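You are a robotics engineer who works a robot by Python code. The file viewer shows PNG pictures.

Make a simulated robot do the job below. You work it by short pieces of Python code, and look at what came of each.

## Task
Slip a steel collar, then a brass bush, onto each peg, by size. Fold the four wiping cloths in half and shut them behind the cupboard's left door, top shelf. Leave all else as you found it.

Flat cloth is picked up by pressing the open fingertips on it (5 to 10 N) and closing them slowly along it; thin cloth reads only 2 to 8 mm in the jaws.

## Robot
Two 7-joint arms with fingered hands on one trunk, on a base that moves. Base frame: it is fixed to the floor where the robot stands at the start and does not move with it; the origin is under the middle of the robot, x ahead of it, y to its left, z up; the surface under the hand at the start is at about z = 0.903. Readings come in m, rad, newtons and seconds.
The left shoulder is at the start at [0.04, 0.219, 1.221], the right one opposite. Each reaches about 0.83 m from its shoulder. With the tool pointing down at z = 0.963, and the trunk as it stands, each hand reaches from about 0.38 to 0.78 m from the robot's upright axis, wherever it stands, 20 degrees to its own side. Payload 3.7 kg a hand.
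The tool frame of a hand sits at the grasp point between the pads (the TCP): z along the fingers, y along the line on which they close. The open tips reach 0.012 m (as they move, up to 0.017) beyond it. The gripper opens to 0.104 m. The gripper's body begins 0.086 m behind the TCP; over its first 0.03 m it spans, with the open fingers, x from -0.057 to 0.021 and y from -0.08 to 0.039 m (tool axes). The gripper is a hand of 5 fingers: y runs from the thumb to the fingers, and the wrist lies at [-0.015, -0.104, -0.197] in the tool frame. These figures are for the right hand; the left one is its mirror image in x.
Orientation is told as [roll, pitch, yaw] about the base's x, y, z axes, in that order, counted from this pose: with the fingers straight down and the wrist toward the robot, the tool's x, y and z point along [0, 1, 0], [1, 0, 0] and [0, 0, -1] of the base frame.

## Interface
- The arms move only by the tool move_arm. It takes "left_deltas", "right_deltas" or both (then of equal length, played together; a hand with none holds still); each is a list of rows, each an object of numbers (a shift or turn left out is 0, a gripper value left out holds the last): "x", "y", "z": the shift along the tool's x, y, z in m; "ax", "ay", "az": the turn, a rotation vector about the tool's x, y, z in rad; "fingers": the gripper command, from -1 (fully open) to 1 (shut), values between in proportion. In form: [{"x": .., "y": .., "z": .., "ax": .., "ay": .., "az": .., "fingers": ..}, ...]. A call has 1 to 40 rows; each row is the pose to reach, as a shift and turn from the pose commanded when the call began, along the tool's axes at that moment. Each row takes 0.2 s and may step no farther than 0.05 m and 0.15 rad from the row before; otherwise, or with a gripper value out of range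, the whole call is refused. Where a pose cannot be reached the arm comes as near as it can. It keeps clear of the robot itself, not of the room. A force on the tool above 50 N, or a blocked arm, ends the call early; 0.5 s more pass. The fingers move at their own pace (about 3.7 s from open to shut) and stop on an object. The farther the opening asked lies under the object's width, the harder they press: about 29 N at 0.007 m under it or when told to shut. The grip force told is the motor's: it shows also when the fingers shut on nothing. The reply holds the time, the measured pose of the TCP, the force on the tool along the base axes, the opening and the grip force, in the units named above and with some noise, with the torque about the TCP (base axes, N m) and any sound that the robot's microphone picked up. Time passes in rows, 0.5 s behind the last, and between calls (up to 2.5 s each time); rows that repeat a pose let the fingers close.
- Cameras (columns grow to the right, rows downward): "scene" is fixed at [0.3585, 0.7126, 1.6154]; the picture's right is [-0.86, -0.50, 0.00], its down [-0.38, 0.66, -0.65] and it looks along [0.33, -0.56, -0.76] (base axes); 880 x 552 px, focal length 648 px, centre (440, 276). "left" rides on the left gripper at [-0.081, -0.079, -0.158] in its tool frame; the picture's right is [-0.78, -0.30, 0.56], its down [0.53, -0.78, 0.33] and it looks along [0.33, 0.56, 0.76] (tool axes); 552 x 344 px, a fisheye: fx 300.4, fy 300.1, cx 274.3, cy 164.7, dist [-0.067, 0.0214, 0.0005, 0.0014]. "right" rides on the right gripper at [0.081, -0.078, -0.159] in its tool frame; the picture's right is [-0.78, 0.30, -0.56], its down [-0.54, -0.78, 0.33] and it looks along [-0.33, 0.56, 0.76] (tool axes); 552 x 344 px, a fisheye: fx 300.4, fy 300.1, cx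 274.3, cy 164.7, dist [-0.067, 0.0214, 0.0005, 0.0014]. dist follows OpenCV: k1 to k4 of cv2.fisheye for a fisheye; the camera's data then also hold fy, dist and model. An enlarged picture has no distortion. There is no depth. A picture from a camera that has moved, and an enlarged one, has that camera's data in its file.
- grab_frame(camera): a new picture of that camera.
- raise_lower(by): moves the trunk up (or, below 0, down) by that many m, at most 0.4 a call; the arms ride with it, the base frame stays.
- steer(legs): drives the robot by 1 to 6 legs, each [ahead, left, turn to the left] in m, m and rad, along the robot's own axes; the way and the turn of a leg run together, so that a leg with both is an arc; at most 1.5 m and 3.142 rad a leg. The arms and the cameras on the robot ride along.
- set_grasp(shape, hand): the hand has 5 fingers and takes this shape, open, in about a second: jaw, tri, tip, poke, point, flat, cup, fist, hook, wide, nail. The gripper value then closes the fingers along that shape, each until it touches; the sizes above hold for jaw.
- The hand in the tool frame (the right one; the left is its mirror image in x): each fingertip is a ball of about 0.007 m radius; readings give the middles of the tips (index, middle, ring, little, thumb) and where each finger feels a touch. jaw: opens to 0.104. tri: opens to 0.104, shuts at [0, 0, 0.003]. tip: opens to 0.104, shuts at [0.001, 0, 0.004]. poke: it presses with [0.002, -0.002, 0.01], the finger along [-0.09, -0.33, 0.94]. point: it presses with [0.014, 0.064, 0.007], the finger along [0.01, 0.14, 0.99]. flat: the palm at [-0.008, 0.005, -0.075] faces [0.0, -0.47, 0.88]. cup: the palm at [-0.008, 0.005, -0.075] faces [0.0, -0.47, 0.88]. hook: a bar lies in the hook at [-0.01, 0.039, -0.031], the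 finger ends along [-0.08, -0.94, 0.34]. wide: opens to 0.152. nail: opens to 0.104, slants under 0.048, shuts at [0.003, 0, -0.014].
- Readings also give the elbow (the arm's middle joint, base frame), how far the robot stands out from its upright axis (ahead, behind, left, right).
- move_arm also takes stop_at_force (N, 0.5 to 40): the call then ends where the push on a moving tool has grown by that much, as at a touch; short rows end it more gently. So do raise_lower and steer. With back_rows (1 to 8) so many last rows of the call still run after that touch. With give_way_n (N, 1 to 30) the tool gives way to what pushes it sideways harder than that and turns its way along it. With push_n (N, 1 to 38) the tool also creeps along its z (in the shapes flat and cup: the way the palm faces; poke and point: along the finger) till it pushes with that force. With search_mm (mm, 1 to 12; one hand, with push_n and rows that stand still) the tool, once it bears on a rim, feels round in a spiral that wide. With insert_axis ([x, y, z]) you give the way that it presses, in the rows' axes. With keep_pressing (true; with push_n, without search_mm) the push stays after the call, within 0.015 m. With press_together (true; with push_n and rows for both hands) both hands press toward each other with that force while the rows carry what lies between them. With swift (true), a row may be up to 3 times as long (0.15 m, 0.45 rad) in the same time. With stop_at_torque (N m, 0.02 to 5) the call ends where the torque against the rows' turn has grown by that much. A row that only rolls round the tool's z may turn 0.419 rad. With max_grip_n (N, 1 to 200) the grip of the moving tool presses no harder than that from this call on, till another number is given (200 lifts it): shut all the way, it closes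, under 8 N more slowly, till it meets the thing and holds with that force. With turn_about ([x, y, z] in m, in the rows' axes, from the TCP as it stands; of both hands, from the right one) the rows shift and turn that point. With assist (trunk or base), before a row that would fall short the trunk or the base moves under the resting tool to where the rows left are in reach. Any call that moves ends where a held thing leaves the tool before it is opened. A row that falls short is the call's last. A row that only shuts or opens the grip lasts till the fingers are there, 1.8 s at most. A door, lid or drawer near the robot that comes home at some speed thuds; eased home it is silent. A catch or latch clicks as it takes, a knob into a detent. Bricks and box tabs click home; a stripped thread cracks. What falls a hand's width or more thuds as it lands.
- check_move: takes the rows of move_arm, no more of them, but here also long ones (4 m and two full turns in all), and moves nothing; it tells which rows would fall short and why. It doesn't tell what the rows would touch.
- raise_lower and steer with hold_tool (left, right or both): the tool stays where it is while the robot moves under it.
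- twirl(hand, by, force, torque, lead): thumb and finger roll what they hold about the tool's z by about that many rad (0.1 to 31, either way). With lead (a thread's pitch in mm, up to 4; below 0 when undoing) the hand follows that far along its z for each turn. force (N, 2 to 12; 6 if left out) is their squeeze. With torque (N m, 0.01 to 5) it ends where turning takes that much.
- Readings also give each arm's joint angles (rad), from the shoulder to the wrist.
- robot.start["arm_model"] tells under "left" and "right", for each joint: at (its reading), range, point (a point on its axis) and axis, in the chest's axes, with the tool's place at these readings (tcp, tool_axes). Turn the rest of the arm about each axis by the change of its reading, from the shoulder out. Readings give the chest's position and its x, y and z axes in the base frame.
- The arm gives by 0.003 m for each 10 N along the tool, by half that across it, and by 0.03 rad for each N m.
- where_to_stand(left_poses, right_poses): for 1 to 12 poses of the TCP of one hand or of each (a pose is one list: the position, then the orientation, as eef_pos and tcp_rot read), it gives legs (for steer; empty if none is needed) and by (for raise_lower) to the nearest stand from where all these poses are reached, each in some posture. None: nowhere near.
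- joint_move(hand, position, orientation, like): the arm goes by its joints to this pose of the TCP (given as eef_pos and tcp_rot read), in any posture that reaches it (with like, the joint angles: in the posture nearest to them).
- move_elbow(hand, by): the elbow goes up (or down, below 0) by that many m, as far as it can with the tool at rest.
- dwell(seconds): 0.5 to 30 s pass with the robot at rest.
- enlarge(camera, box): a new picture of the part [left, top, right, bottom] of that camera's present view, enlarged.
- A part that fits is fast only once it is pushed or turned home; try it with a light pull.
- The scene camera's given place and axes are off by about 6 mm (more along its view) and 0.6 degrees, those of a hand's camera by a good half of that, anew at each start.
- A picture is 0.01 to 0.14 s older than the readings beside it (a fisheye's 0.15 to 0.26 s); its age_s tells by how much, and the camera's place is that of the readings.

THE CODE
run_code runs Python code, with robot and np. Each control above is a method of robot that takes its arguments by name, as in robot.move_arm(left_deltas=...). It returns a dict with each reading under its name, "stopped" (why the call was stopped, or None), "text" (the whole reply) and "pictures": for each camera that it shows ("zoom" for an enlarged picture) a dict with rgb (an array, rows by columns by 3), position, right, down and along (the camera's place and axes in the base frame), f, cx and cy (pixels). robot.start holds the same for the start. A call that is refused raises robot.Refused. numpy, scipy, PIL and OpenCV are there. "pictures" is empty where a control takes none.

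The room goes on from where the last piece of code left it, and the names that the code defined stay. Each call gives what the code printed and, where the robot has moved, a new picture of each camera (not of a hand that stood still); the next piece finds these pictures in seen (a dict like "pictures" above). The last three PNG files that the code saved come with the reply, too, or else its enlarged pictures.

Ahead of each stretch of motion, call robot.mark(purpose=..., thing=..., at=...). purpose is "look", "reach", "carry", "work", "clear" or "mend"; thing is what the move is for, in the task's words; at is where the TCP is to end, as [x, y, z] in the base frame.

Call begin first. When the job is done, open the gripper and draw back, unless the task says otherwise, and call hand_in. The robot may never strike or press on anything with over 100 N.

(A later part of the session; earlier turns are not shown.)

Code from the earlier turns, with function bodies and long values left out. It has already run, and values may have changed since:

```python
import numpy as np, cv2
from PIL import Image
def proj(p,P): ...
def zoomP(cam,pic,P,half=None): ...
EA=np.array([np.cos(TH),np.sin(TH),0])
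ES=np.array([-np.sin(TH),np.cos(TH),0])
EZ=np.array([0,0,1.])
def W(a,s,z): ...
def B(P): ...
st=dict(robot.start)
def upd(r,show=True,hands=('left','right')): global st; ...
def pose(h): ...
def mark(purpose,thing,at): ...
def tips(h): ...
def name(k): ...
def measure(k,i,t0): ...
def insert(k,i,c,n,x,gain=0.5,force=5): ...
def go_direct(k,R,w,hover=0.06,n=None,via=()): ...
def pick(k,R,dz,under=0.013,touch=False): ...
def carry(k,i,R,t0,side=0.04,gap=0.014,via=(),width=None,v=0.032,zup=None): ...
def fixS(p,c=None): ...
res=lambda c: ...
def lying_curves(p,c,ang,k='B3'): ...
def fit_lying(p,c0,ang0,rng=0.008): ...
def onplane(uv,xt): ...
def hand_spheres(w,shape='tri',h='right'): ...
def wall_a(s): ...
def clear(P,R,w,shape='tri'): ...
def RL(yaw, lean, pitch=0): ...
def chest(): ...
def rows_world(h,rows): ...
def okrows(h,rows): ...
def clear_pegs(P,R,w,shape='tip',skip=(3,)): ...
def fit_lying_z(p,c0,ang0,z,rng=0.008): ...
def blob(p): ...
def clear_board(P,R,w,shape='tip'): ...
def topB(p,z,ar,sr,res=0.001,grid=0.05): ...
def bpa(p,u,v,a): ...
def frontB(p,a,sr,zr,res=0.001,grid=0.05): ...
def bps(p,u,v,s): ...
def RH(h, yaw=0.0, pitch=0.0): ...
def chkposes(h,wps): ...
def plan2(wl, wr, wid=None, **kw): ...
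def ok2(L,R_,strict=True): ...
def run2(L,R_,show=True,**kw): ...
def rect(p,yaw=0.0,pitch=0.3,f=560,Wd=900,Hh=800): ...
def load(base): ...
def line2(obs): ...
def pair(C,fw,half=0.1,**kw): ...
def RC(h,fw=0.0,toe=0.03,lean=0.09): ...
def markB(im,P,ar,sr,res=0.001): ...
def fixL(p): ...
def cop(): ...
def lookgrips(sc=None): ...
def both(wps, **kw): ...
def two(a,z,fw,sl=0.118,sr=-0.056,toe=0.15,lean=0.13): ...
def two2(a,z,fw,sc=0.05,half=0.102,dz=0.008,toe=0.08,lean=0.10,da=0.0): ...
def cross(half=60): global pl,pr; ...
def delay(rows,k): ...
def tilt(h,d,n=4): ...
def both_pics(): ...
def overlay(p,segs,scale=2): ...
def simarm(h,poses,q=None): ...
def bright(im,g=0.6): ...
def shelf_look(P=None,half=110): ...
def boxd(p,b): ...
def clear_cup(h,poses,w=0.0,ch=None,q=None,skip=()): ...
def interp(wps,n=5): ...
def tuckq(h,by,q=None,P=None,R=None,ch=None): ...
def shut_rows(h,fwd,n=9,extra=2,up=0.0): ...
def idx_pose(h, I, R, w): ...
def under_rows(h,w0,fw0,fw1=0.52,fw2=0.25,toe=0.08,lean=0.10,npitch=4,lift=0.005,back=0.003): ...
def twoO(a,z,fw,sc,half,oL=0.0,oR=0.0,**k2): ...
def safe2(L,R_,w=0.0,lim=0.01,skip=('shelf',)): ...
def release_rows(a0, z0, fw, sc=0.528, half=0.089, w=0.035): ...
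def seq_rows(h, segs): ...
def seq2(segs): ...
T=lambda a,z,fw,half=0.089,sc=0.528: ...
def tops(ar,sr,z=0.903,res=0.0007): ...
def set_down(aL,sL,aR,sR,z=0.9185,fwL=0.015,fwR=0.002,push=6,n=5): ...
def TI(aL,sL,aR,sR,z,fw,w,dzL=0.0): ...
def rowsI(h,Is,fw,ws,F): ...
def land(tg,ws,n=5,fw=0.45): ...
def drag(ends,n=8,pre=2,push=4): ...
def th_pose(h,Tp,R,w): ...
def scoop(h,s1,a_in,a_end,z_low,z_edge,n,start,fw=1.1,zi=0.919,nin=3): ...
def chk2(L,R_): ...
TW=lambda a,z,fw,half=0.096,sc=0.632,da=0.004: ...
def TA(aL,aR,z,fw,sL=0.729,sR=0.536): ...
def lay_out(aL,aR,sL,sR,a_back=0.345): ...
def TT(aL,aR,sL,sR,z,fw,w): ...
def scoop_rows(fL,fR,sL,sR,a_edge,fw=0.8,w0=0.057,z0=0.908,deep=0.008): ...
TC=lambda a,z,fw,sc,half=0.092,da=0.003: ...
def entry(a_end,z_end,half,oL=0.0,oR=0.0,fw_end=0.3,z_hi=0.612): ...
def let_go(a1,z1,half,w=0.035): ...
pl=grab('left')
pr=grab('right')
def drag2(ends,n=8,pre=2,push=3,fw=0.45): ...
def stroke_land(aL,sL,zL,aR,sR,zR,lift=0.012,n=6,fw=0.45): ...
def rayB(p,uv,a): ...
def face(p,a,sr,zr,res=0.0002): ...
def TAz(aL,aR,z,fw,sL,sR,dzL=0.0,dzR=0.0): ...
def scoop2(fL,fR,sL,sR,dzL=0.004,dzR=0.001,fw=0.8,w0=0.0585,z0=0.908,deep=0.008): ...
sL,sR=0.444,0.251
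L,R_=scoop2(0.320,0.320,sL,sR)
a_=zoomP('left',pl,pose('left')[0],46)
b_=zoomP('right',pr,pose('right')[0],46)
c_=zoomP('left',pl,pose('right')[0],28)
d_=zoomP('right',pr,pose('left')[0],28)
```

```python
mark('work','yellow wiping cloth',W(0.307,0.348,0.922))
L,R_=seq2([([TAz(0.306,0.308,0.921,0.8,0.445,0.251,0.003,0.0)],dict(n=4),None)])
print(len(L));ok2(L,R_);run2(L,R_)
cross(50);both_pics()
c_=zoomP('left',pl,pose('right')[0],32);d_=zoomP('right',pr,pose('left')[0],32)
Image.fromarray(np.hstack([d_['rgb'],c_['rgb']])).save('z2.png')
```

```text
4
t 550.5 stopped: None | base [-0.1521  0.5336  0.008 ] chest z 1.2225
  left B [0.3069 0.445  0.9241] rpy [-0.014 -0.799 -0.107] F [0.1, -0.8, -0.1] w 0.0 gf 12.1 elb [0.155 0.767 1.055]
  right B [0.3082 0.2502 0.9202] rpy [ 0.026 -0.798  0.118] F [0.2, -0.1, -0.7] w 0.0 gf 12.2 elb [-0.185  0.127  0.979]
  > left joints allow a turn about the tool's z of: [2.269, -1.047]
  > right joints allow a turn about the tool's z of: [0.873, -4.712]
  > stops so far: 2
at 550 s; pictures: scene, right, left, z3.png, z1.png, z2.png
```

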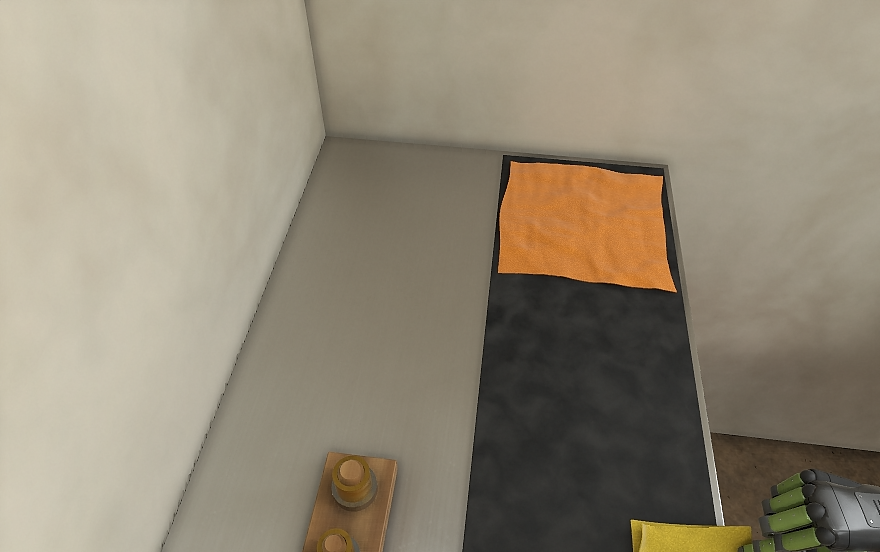

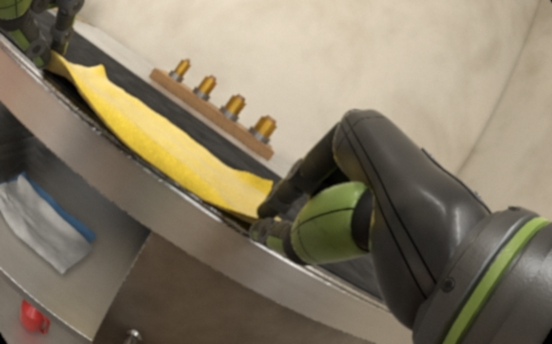

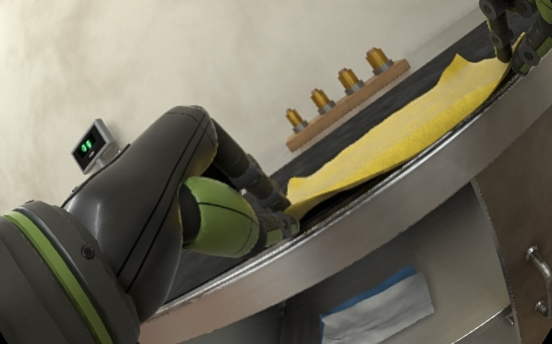

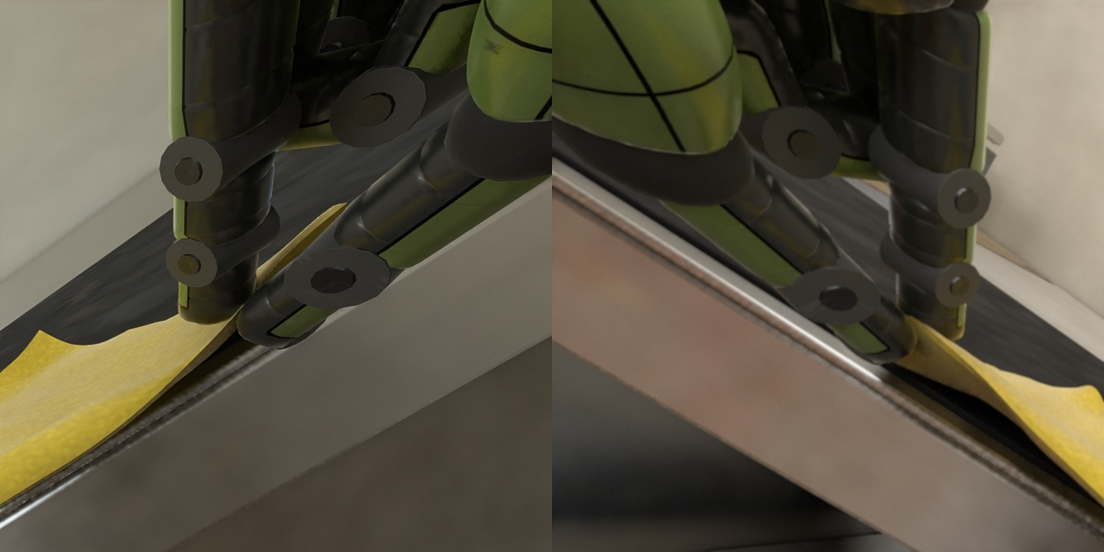

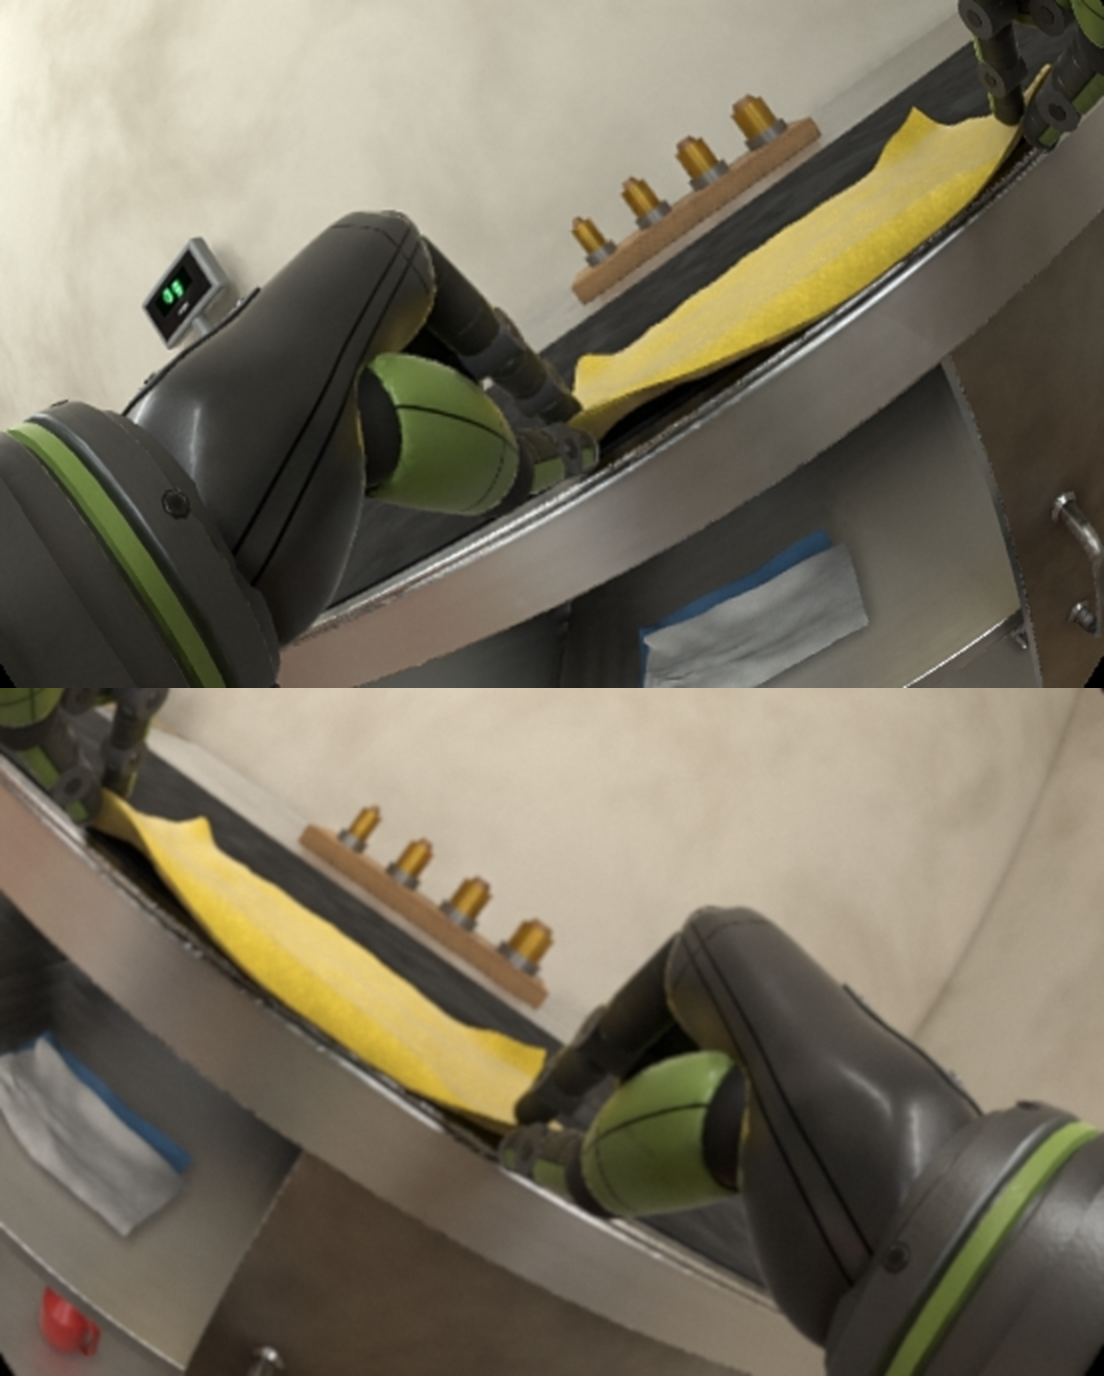

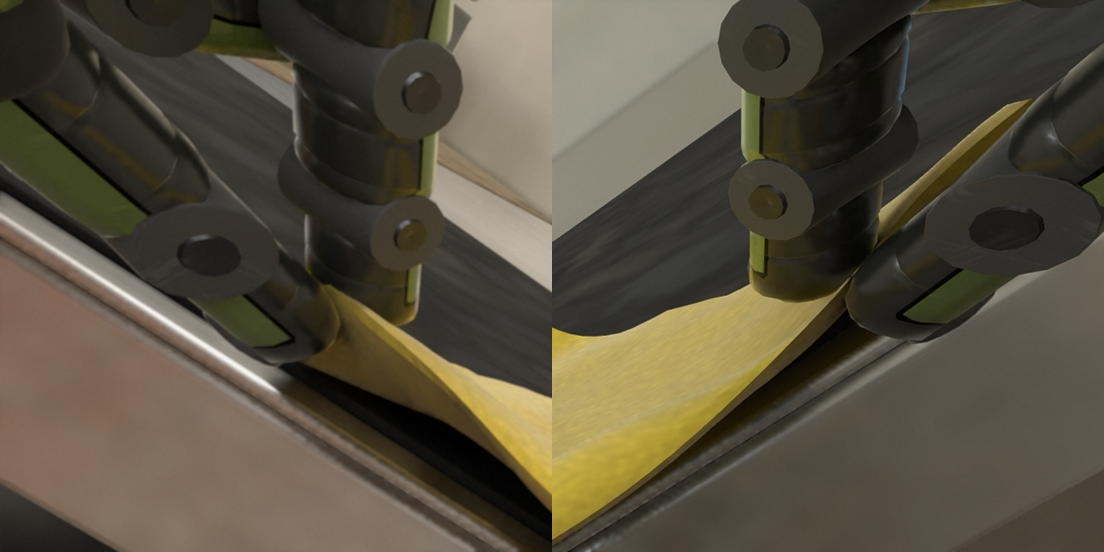

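```python
mark('reach','yellow wiping cloth',W(0.30,0.348,0.895))
L,R_=seq2([([TAz(0.292,0.293,0.917,0.9,0.445,0.251,0.003,0.0)],dict(n=3),None),([TT(0.279,0.279,0.444,0.250,0.868,1.1,0.052)],dict(n=9),0.052)])
print(len(L));ok2(L,R_);run2(L,R_)
for h in ('left','right'): print(h,B(tips(h)[0]).round(4),B(tips(h)[4]).round(4))
cross(50);both_pics()
a_=zoomP('left',pl,W(0.305,0.44,0.90),55);b_=zoomP('right',pr,W(0.305,0.255,0.90),55)
Image.fromarray(np.hstack([face(a_,0.295,(0.39,0.49),(0.855,0.935)),face(b_,0.295,(0.205,0.305),(0.855,0.935))])).save('z2.png')
```

```text
12
t 553.8 stopped: None | base [-0.1521  0.5336  0.008 ] chest z 1.2223
  left B [0.2917 0.4403 0.8995] rpy [ 0.056 -1.094 -0.166] F [0.2, -0.5, -0.2] w 0.0526 gf 0.0 elb [0.096 0.762 0.984]
  right B [0.2908 0.253  0.8996] rpy [-0.056 -1.094  0.183] F [-0.1, -0.1, -1.1] w 0.0523 gf 0.0 elb [-0.22   0.224  0.939]
  > left joints allow a turn about the tool's z of: [2.443, -0.873]
  > right joints allow a turn about the tool's z of: [0.698, -3.84]
  > stops so far: 2
left [0.3108 0.4377 0.927 ] [0.2787 0.442  0.8681]
right [0.3086 0.2566 0.927 ] [0.2784 0.2507 0.868 ]
at 554 s; pictures: scene, right, left, z3.png, z1.png, z2.png
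```

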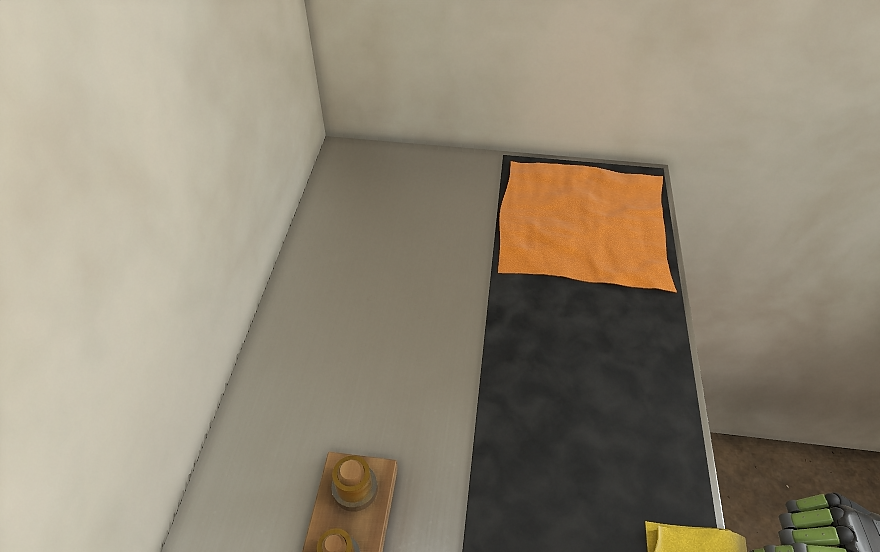

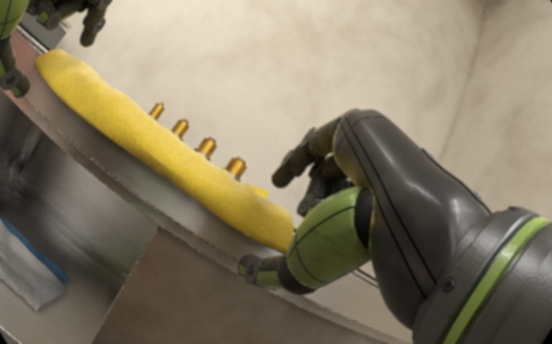

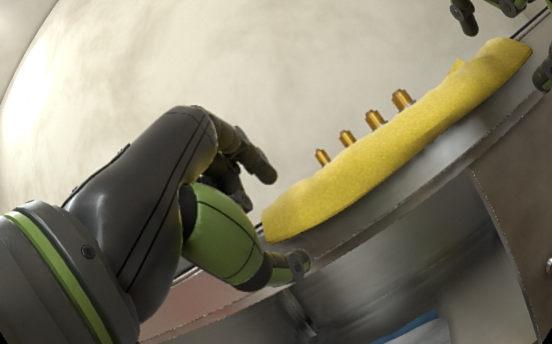

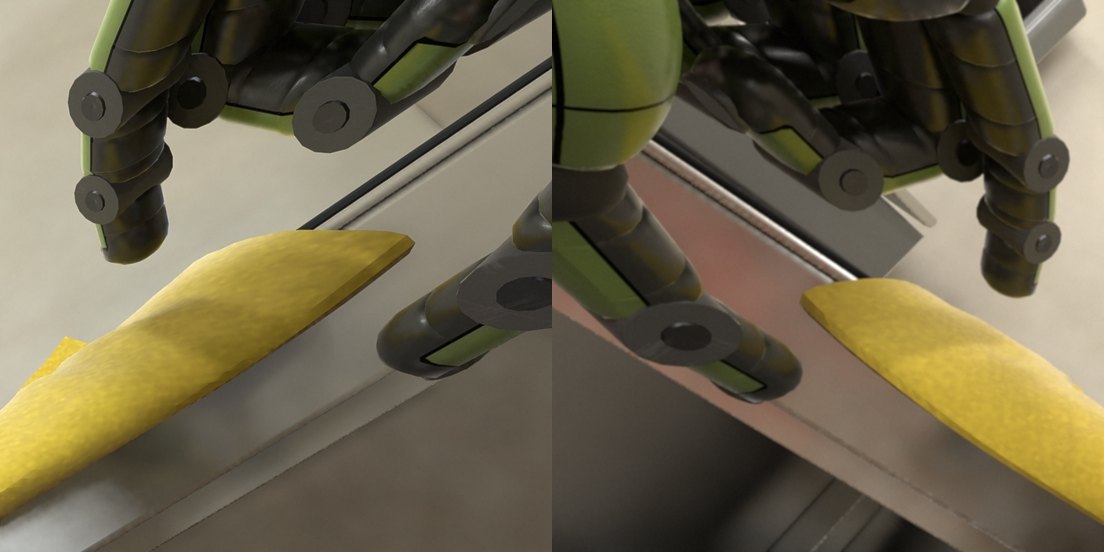

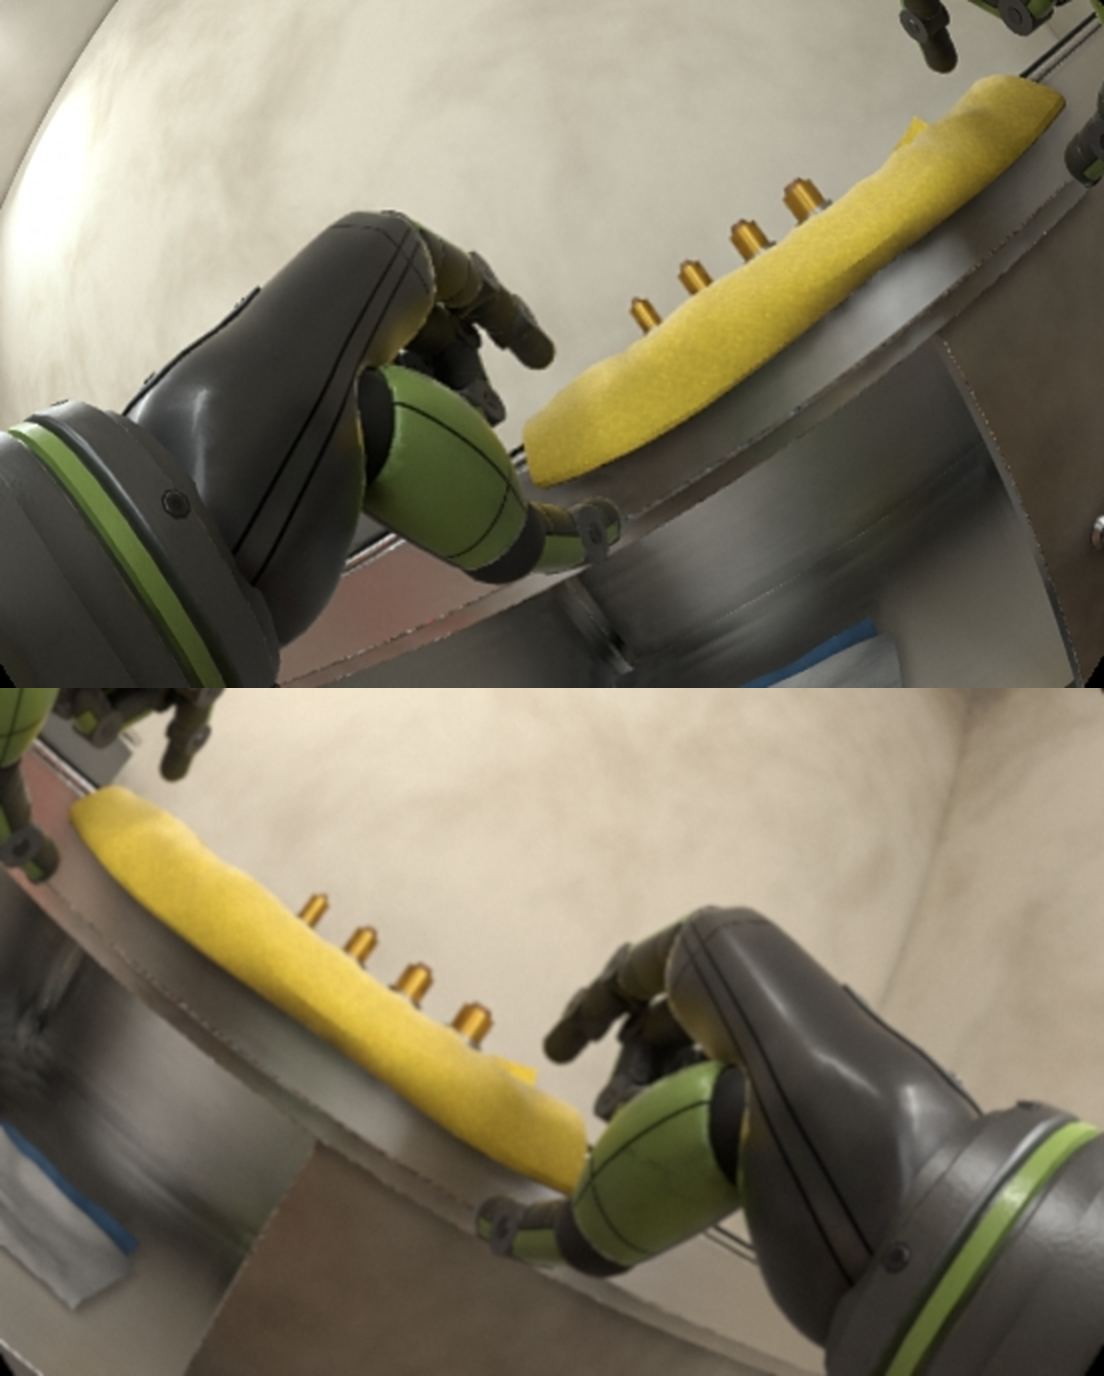

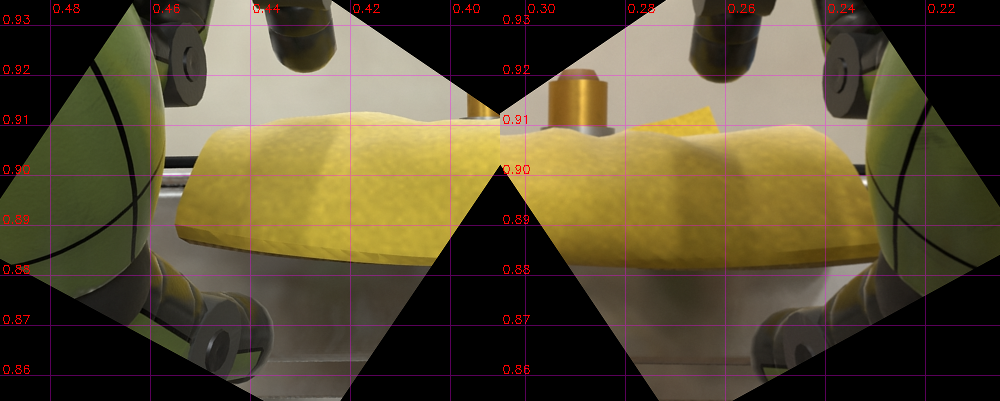

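```python
mark('reach','yellow wiping cloth',W(0.308,0.342,0.916))
L=scoop('left',0.435,0.308,0.307,0.867,0.882,14,2,zi=0.923);R_=scoop('right',0.250,0.308,0.306,0.866,0.882,14,2,zi=0.921)
ok2(L,R_);run2(L,R_,max_grip_n=12)
for h in ('left','right'): print(h,B(tips(h)[0]).round(4),B(tips(h)[4]).round(4))
cross(50);both_pics()
```

```text
t 557.1 stopped: None | base [-0.1521  0.5336  0.008 ] chest z 1.2225
  left B [0.3077 0.435  0.9179] rpy [ 0.045 -1.096 -0.155] F [0.2, -0.5, -0.3] w 0.0 gf 11.8 elb [0.106 0.76  0.993]
  right B [0.3073 0.2504 0.9155] rpy [-0.056 -1.094  0.184] F [-0.1, -0.2, -1.0] w 0.0 gf 12.0 elb [-0.205  0.211  0.938]
  > left joints allow a turn about the tool's z of: [2.443, -0.873]
  > right joints allow a turn about the tool's z of: [0.698, -3.84]
  > stops so far: 2
left [0.3119 0.4323 0.9176] [0.3058 0.4353 0.9064]
right [0.312  0.2538 0.9151] [0.3052 0.2486 0.9037]
at 557 s; pictures: scene, right, left, z3.png, z1.png
```

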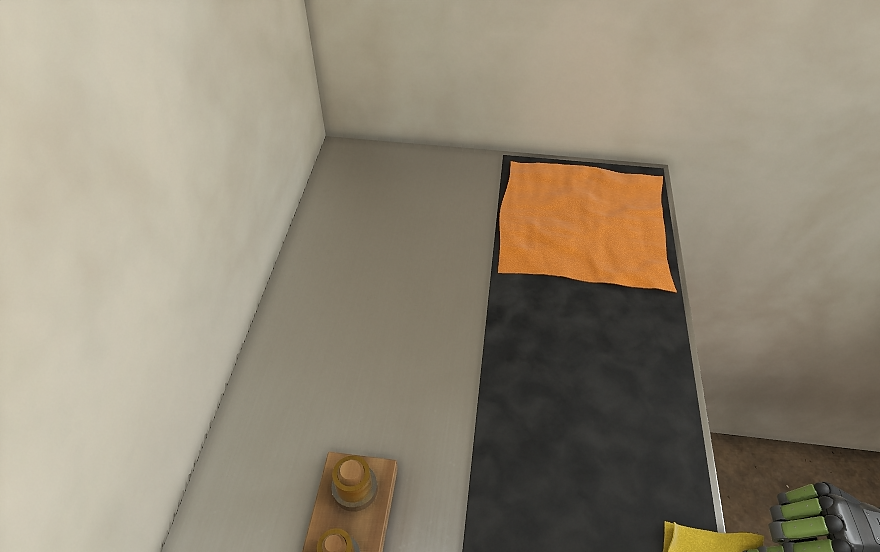

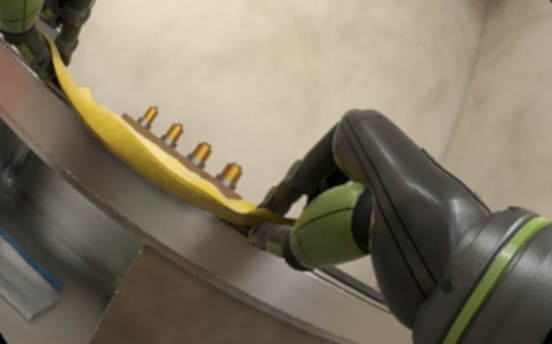

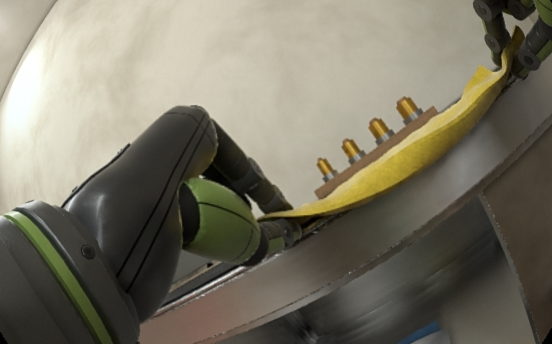

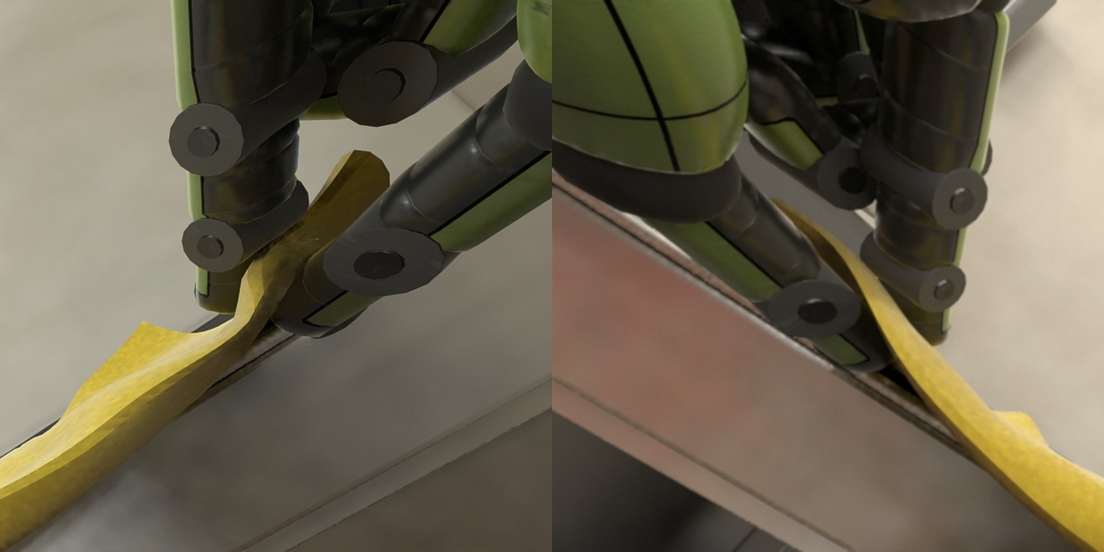

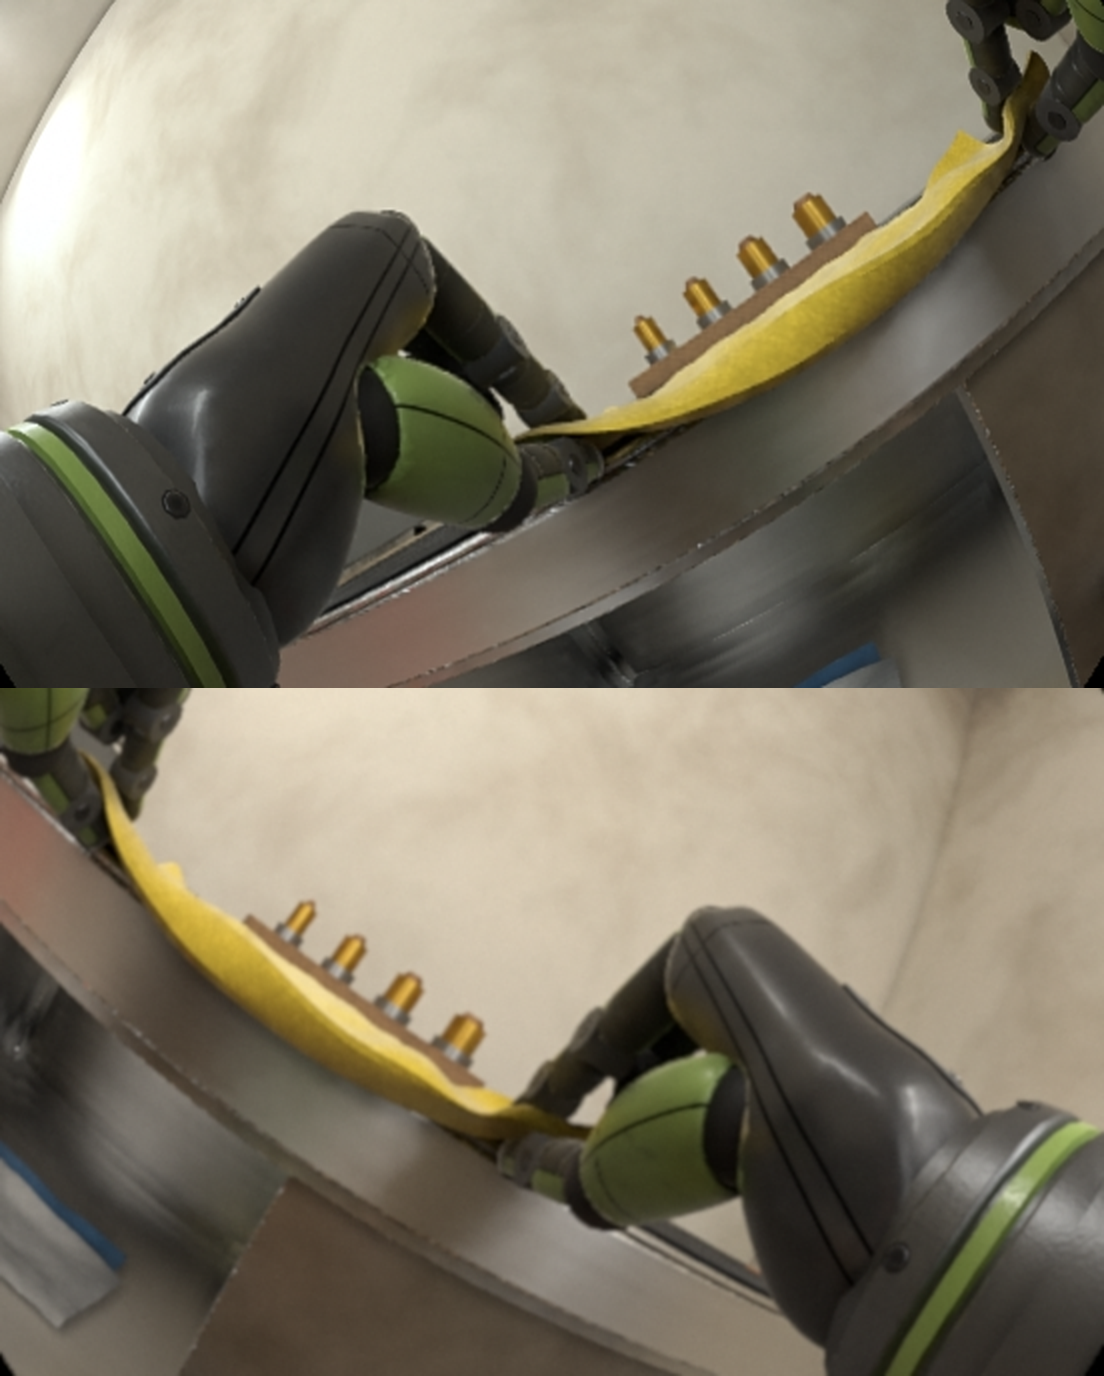

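```python
mark('carry','yellow wiping cloth',W(0.254,0.528,0.945))
L,R_=seq2([([TC(0.303,0.958,0.85,0.343,0.093,0.001),TC(0.268,0.985,0.6,0.37,0.094),TC(0.254,0.97,0.5,0.46,0.094),TC(0.254,0.945,0.5,0.528,0.094)],dict(v=0.022,acc=0.006,blend=0.03),None)])
print(len(L));ok2(L,R_);run2(L,R_)
cross(90);both_pics()
```

```text
16
Traceback (most recent call last):
  File "code208", line 3, in <module>
    print(len(L));ok2(L,R_);run2(L,R_)
                  ~~~^^^^^^
  File "code80", line 10, in ok2
    if strict: assert t.startswith('every row'),t
                      ~~~~~~~~~~~~^^^^^^^^^^^^^
AssertionError: right hand would fall short: row 9, 10, 11 (row 9: joint 4 at its end (1 is at the shoulder); short by 0.007 m and 0.0 rad; another posture of the arm reaches the last pose; with assist the robot looks for a place from which the rows are in reach)
left fingertips at the last pose, as now bent (base frame): [[0.002, 0.672, 0.942], [-0.032, 0.675, 0.987], [-0.043, 0.69, 0.992], [-0.049, 0.7, 0.998], [-0.01, 0.671, 0.936]]
right fingertips at the last pose, as now bent (base frame): [[0.067, 0.502, 0.942], [0.043, 0.473, 0.992], [0.046, 0.456, 0.996], [0.05, 0.444, 1.001], [0.057, 0.492, 0.935]]
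at 557 s; pictures: scene
```

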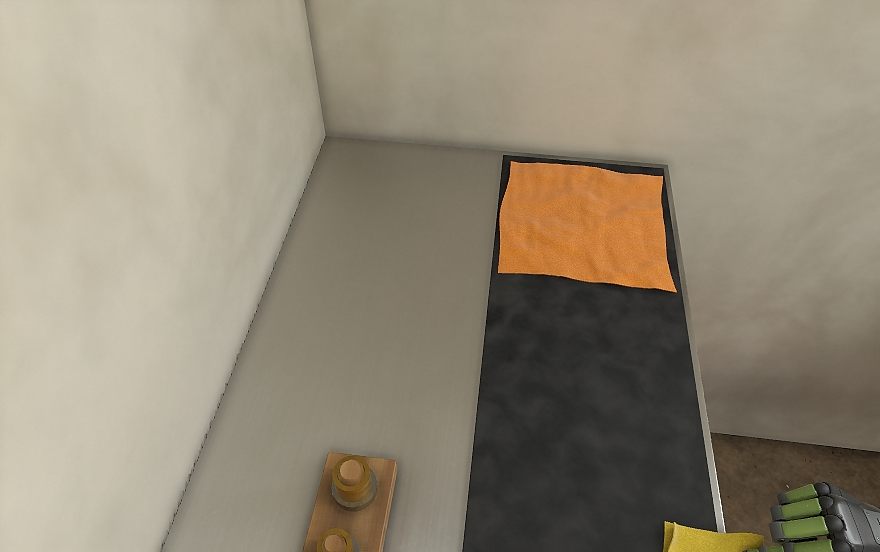

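```python
mark('carry','yellow wiping cloth',W(0.254,0.528,0.945))
L,R_=seq2([([TC(0.303,0.955,0.82,0.343,0.093,0.001),TC(0.272,0.972,0.52,0.365,0.094),TC(0.262,0.955,0.45,0.45,0.094),TC(0.256,0.94,0.48,0.528,0.094)],dict(v=0.022,acc=0.006,blend=0.03),None)])
print(len(L));ok2(L,R_);run2(L,R_)
cross(90);both_pics()
```

```text
17
t 561.6 stopped: None | base [-0.1521  0.5336  0.008 ] chest z 1.2231
  left B [0.259  0.6219 0.9403] rpy [-0.057 -0.476 -0.076] F [0.2, -0.6, -0.5] w 0.0 gf 12.1 elb [0.054 0.954 1.041]
  right B [0.2524 0.4339 0.9388] rpy [ 0.053 -0.476  0.102] F [0.0, 0.1, -0.6] w 0.0 gf 11.2 elb [-0.098  0.191  0.932]
  > left joints allow a turn about the tool's z of: [1.571, -1.222]
  > right joints allow a turn about the tool's z of: [0.873, -5.585]
  > stops so far: 2
at 562 s; pictures: scene, right, left, z3.png, z1.png
```

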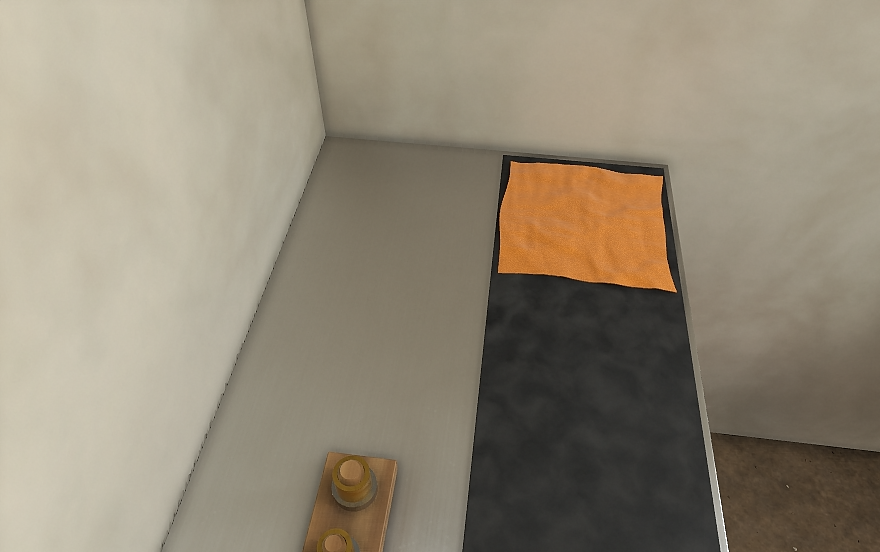

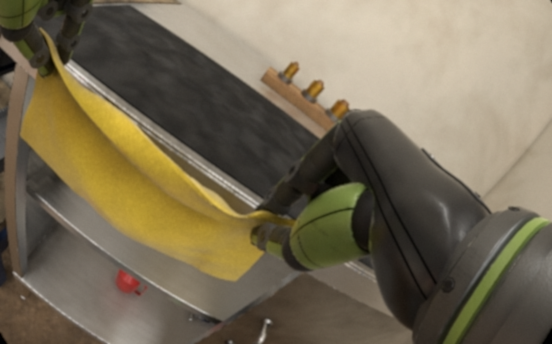

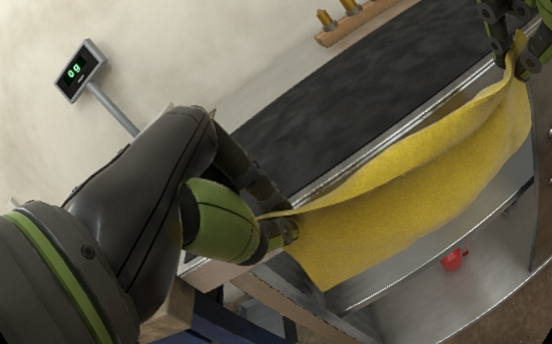

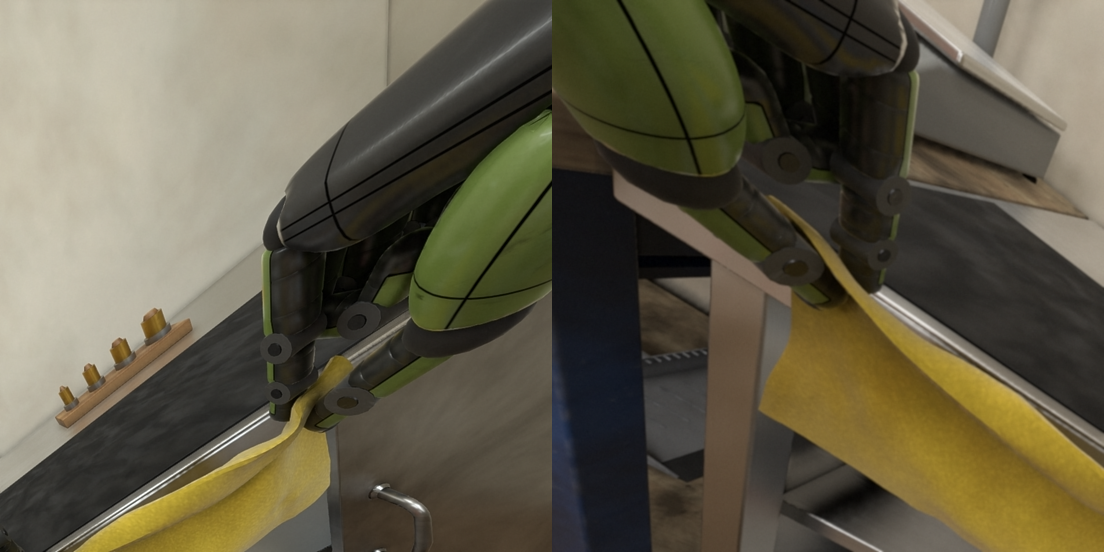

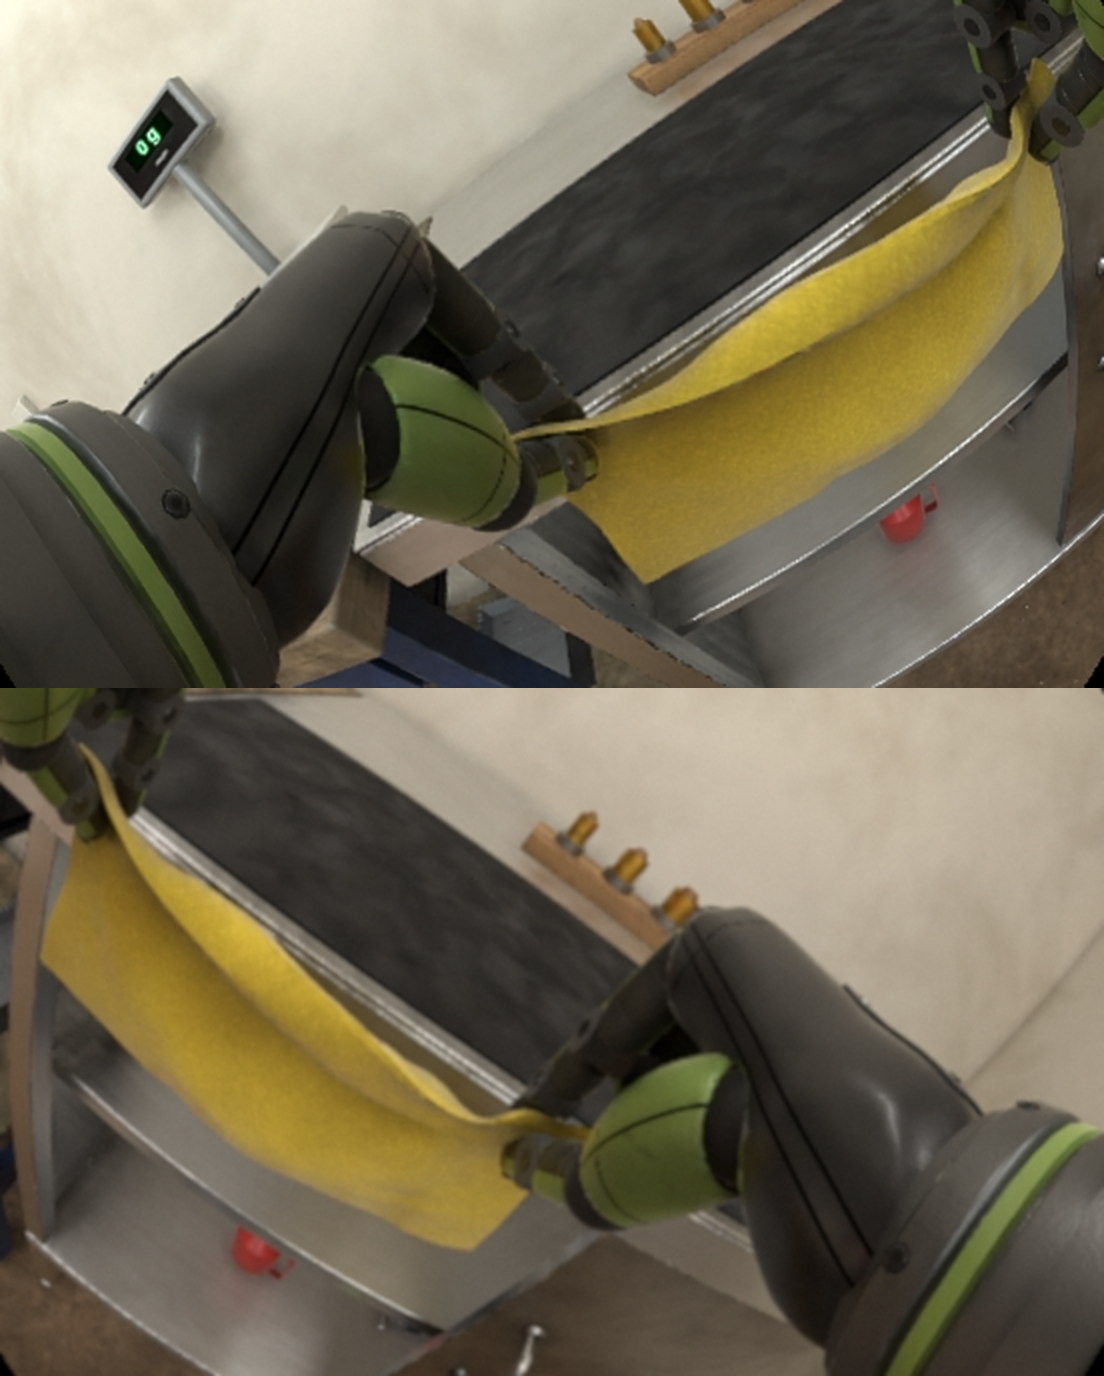

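```python
mark('carry','yellow wiping cloth',W(0.256,0.528,0.60))
upd(robot.raise_lower(by=-0.34))
cross(90);both_pics()
```

```text
t 566.6 stopped: None | base [-0.1521  0.5336  0.008 ] chest z 0.8839
  left B [0.2578 0.6221 0.6009] rpy [-0.057 -0.478 -0.078] F [0.4, -0.6, -0.3] w 0.0 gf 12.4 elb [0.053 0.953 0.701]
  right B [0.2509 0.4336 0.6003] rpy [ 0.053 -0.478  0.102] F [0.1, 0.1, -0.5] w 0.0 gf 11.6 elb [-0.096  0.188  0.594]
  > stops so far: 2
at 567 s; pictures: scene, right, left, z3.png, z1.png
```

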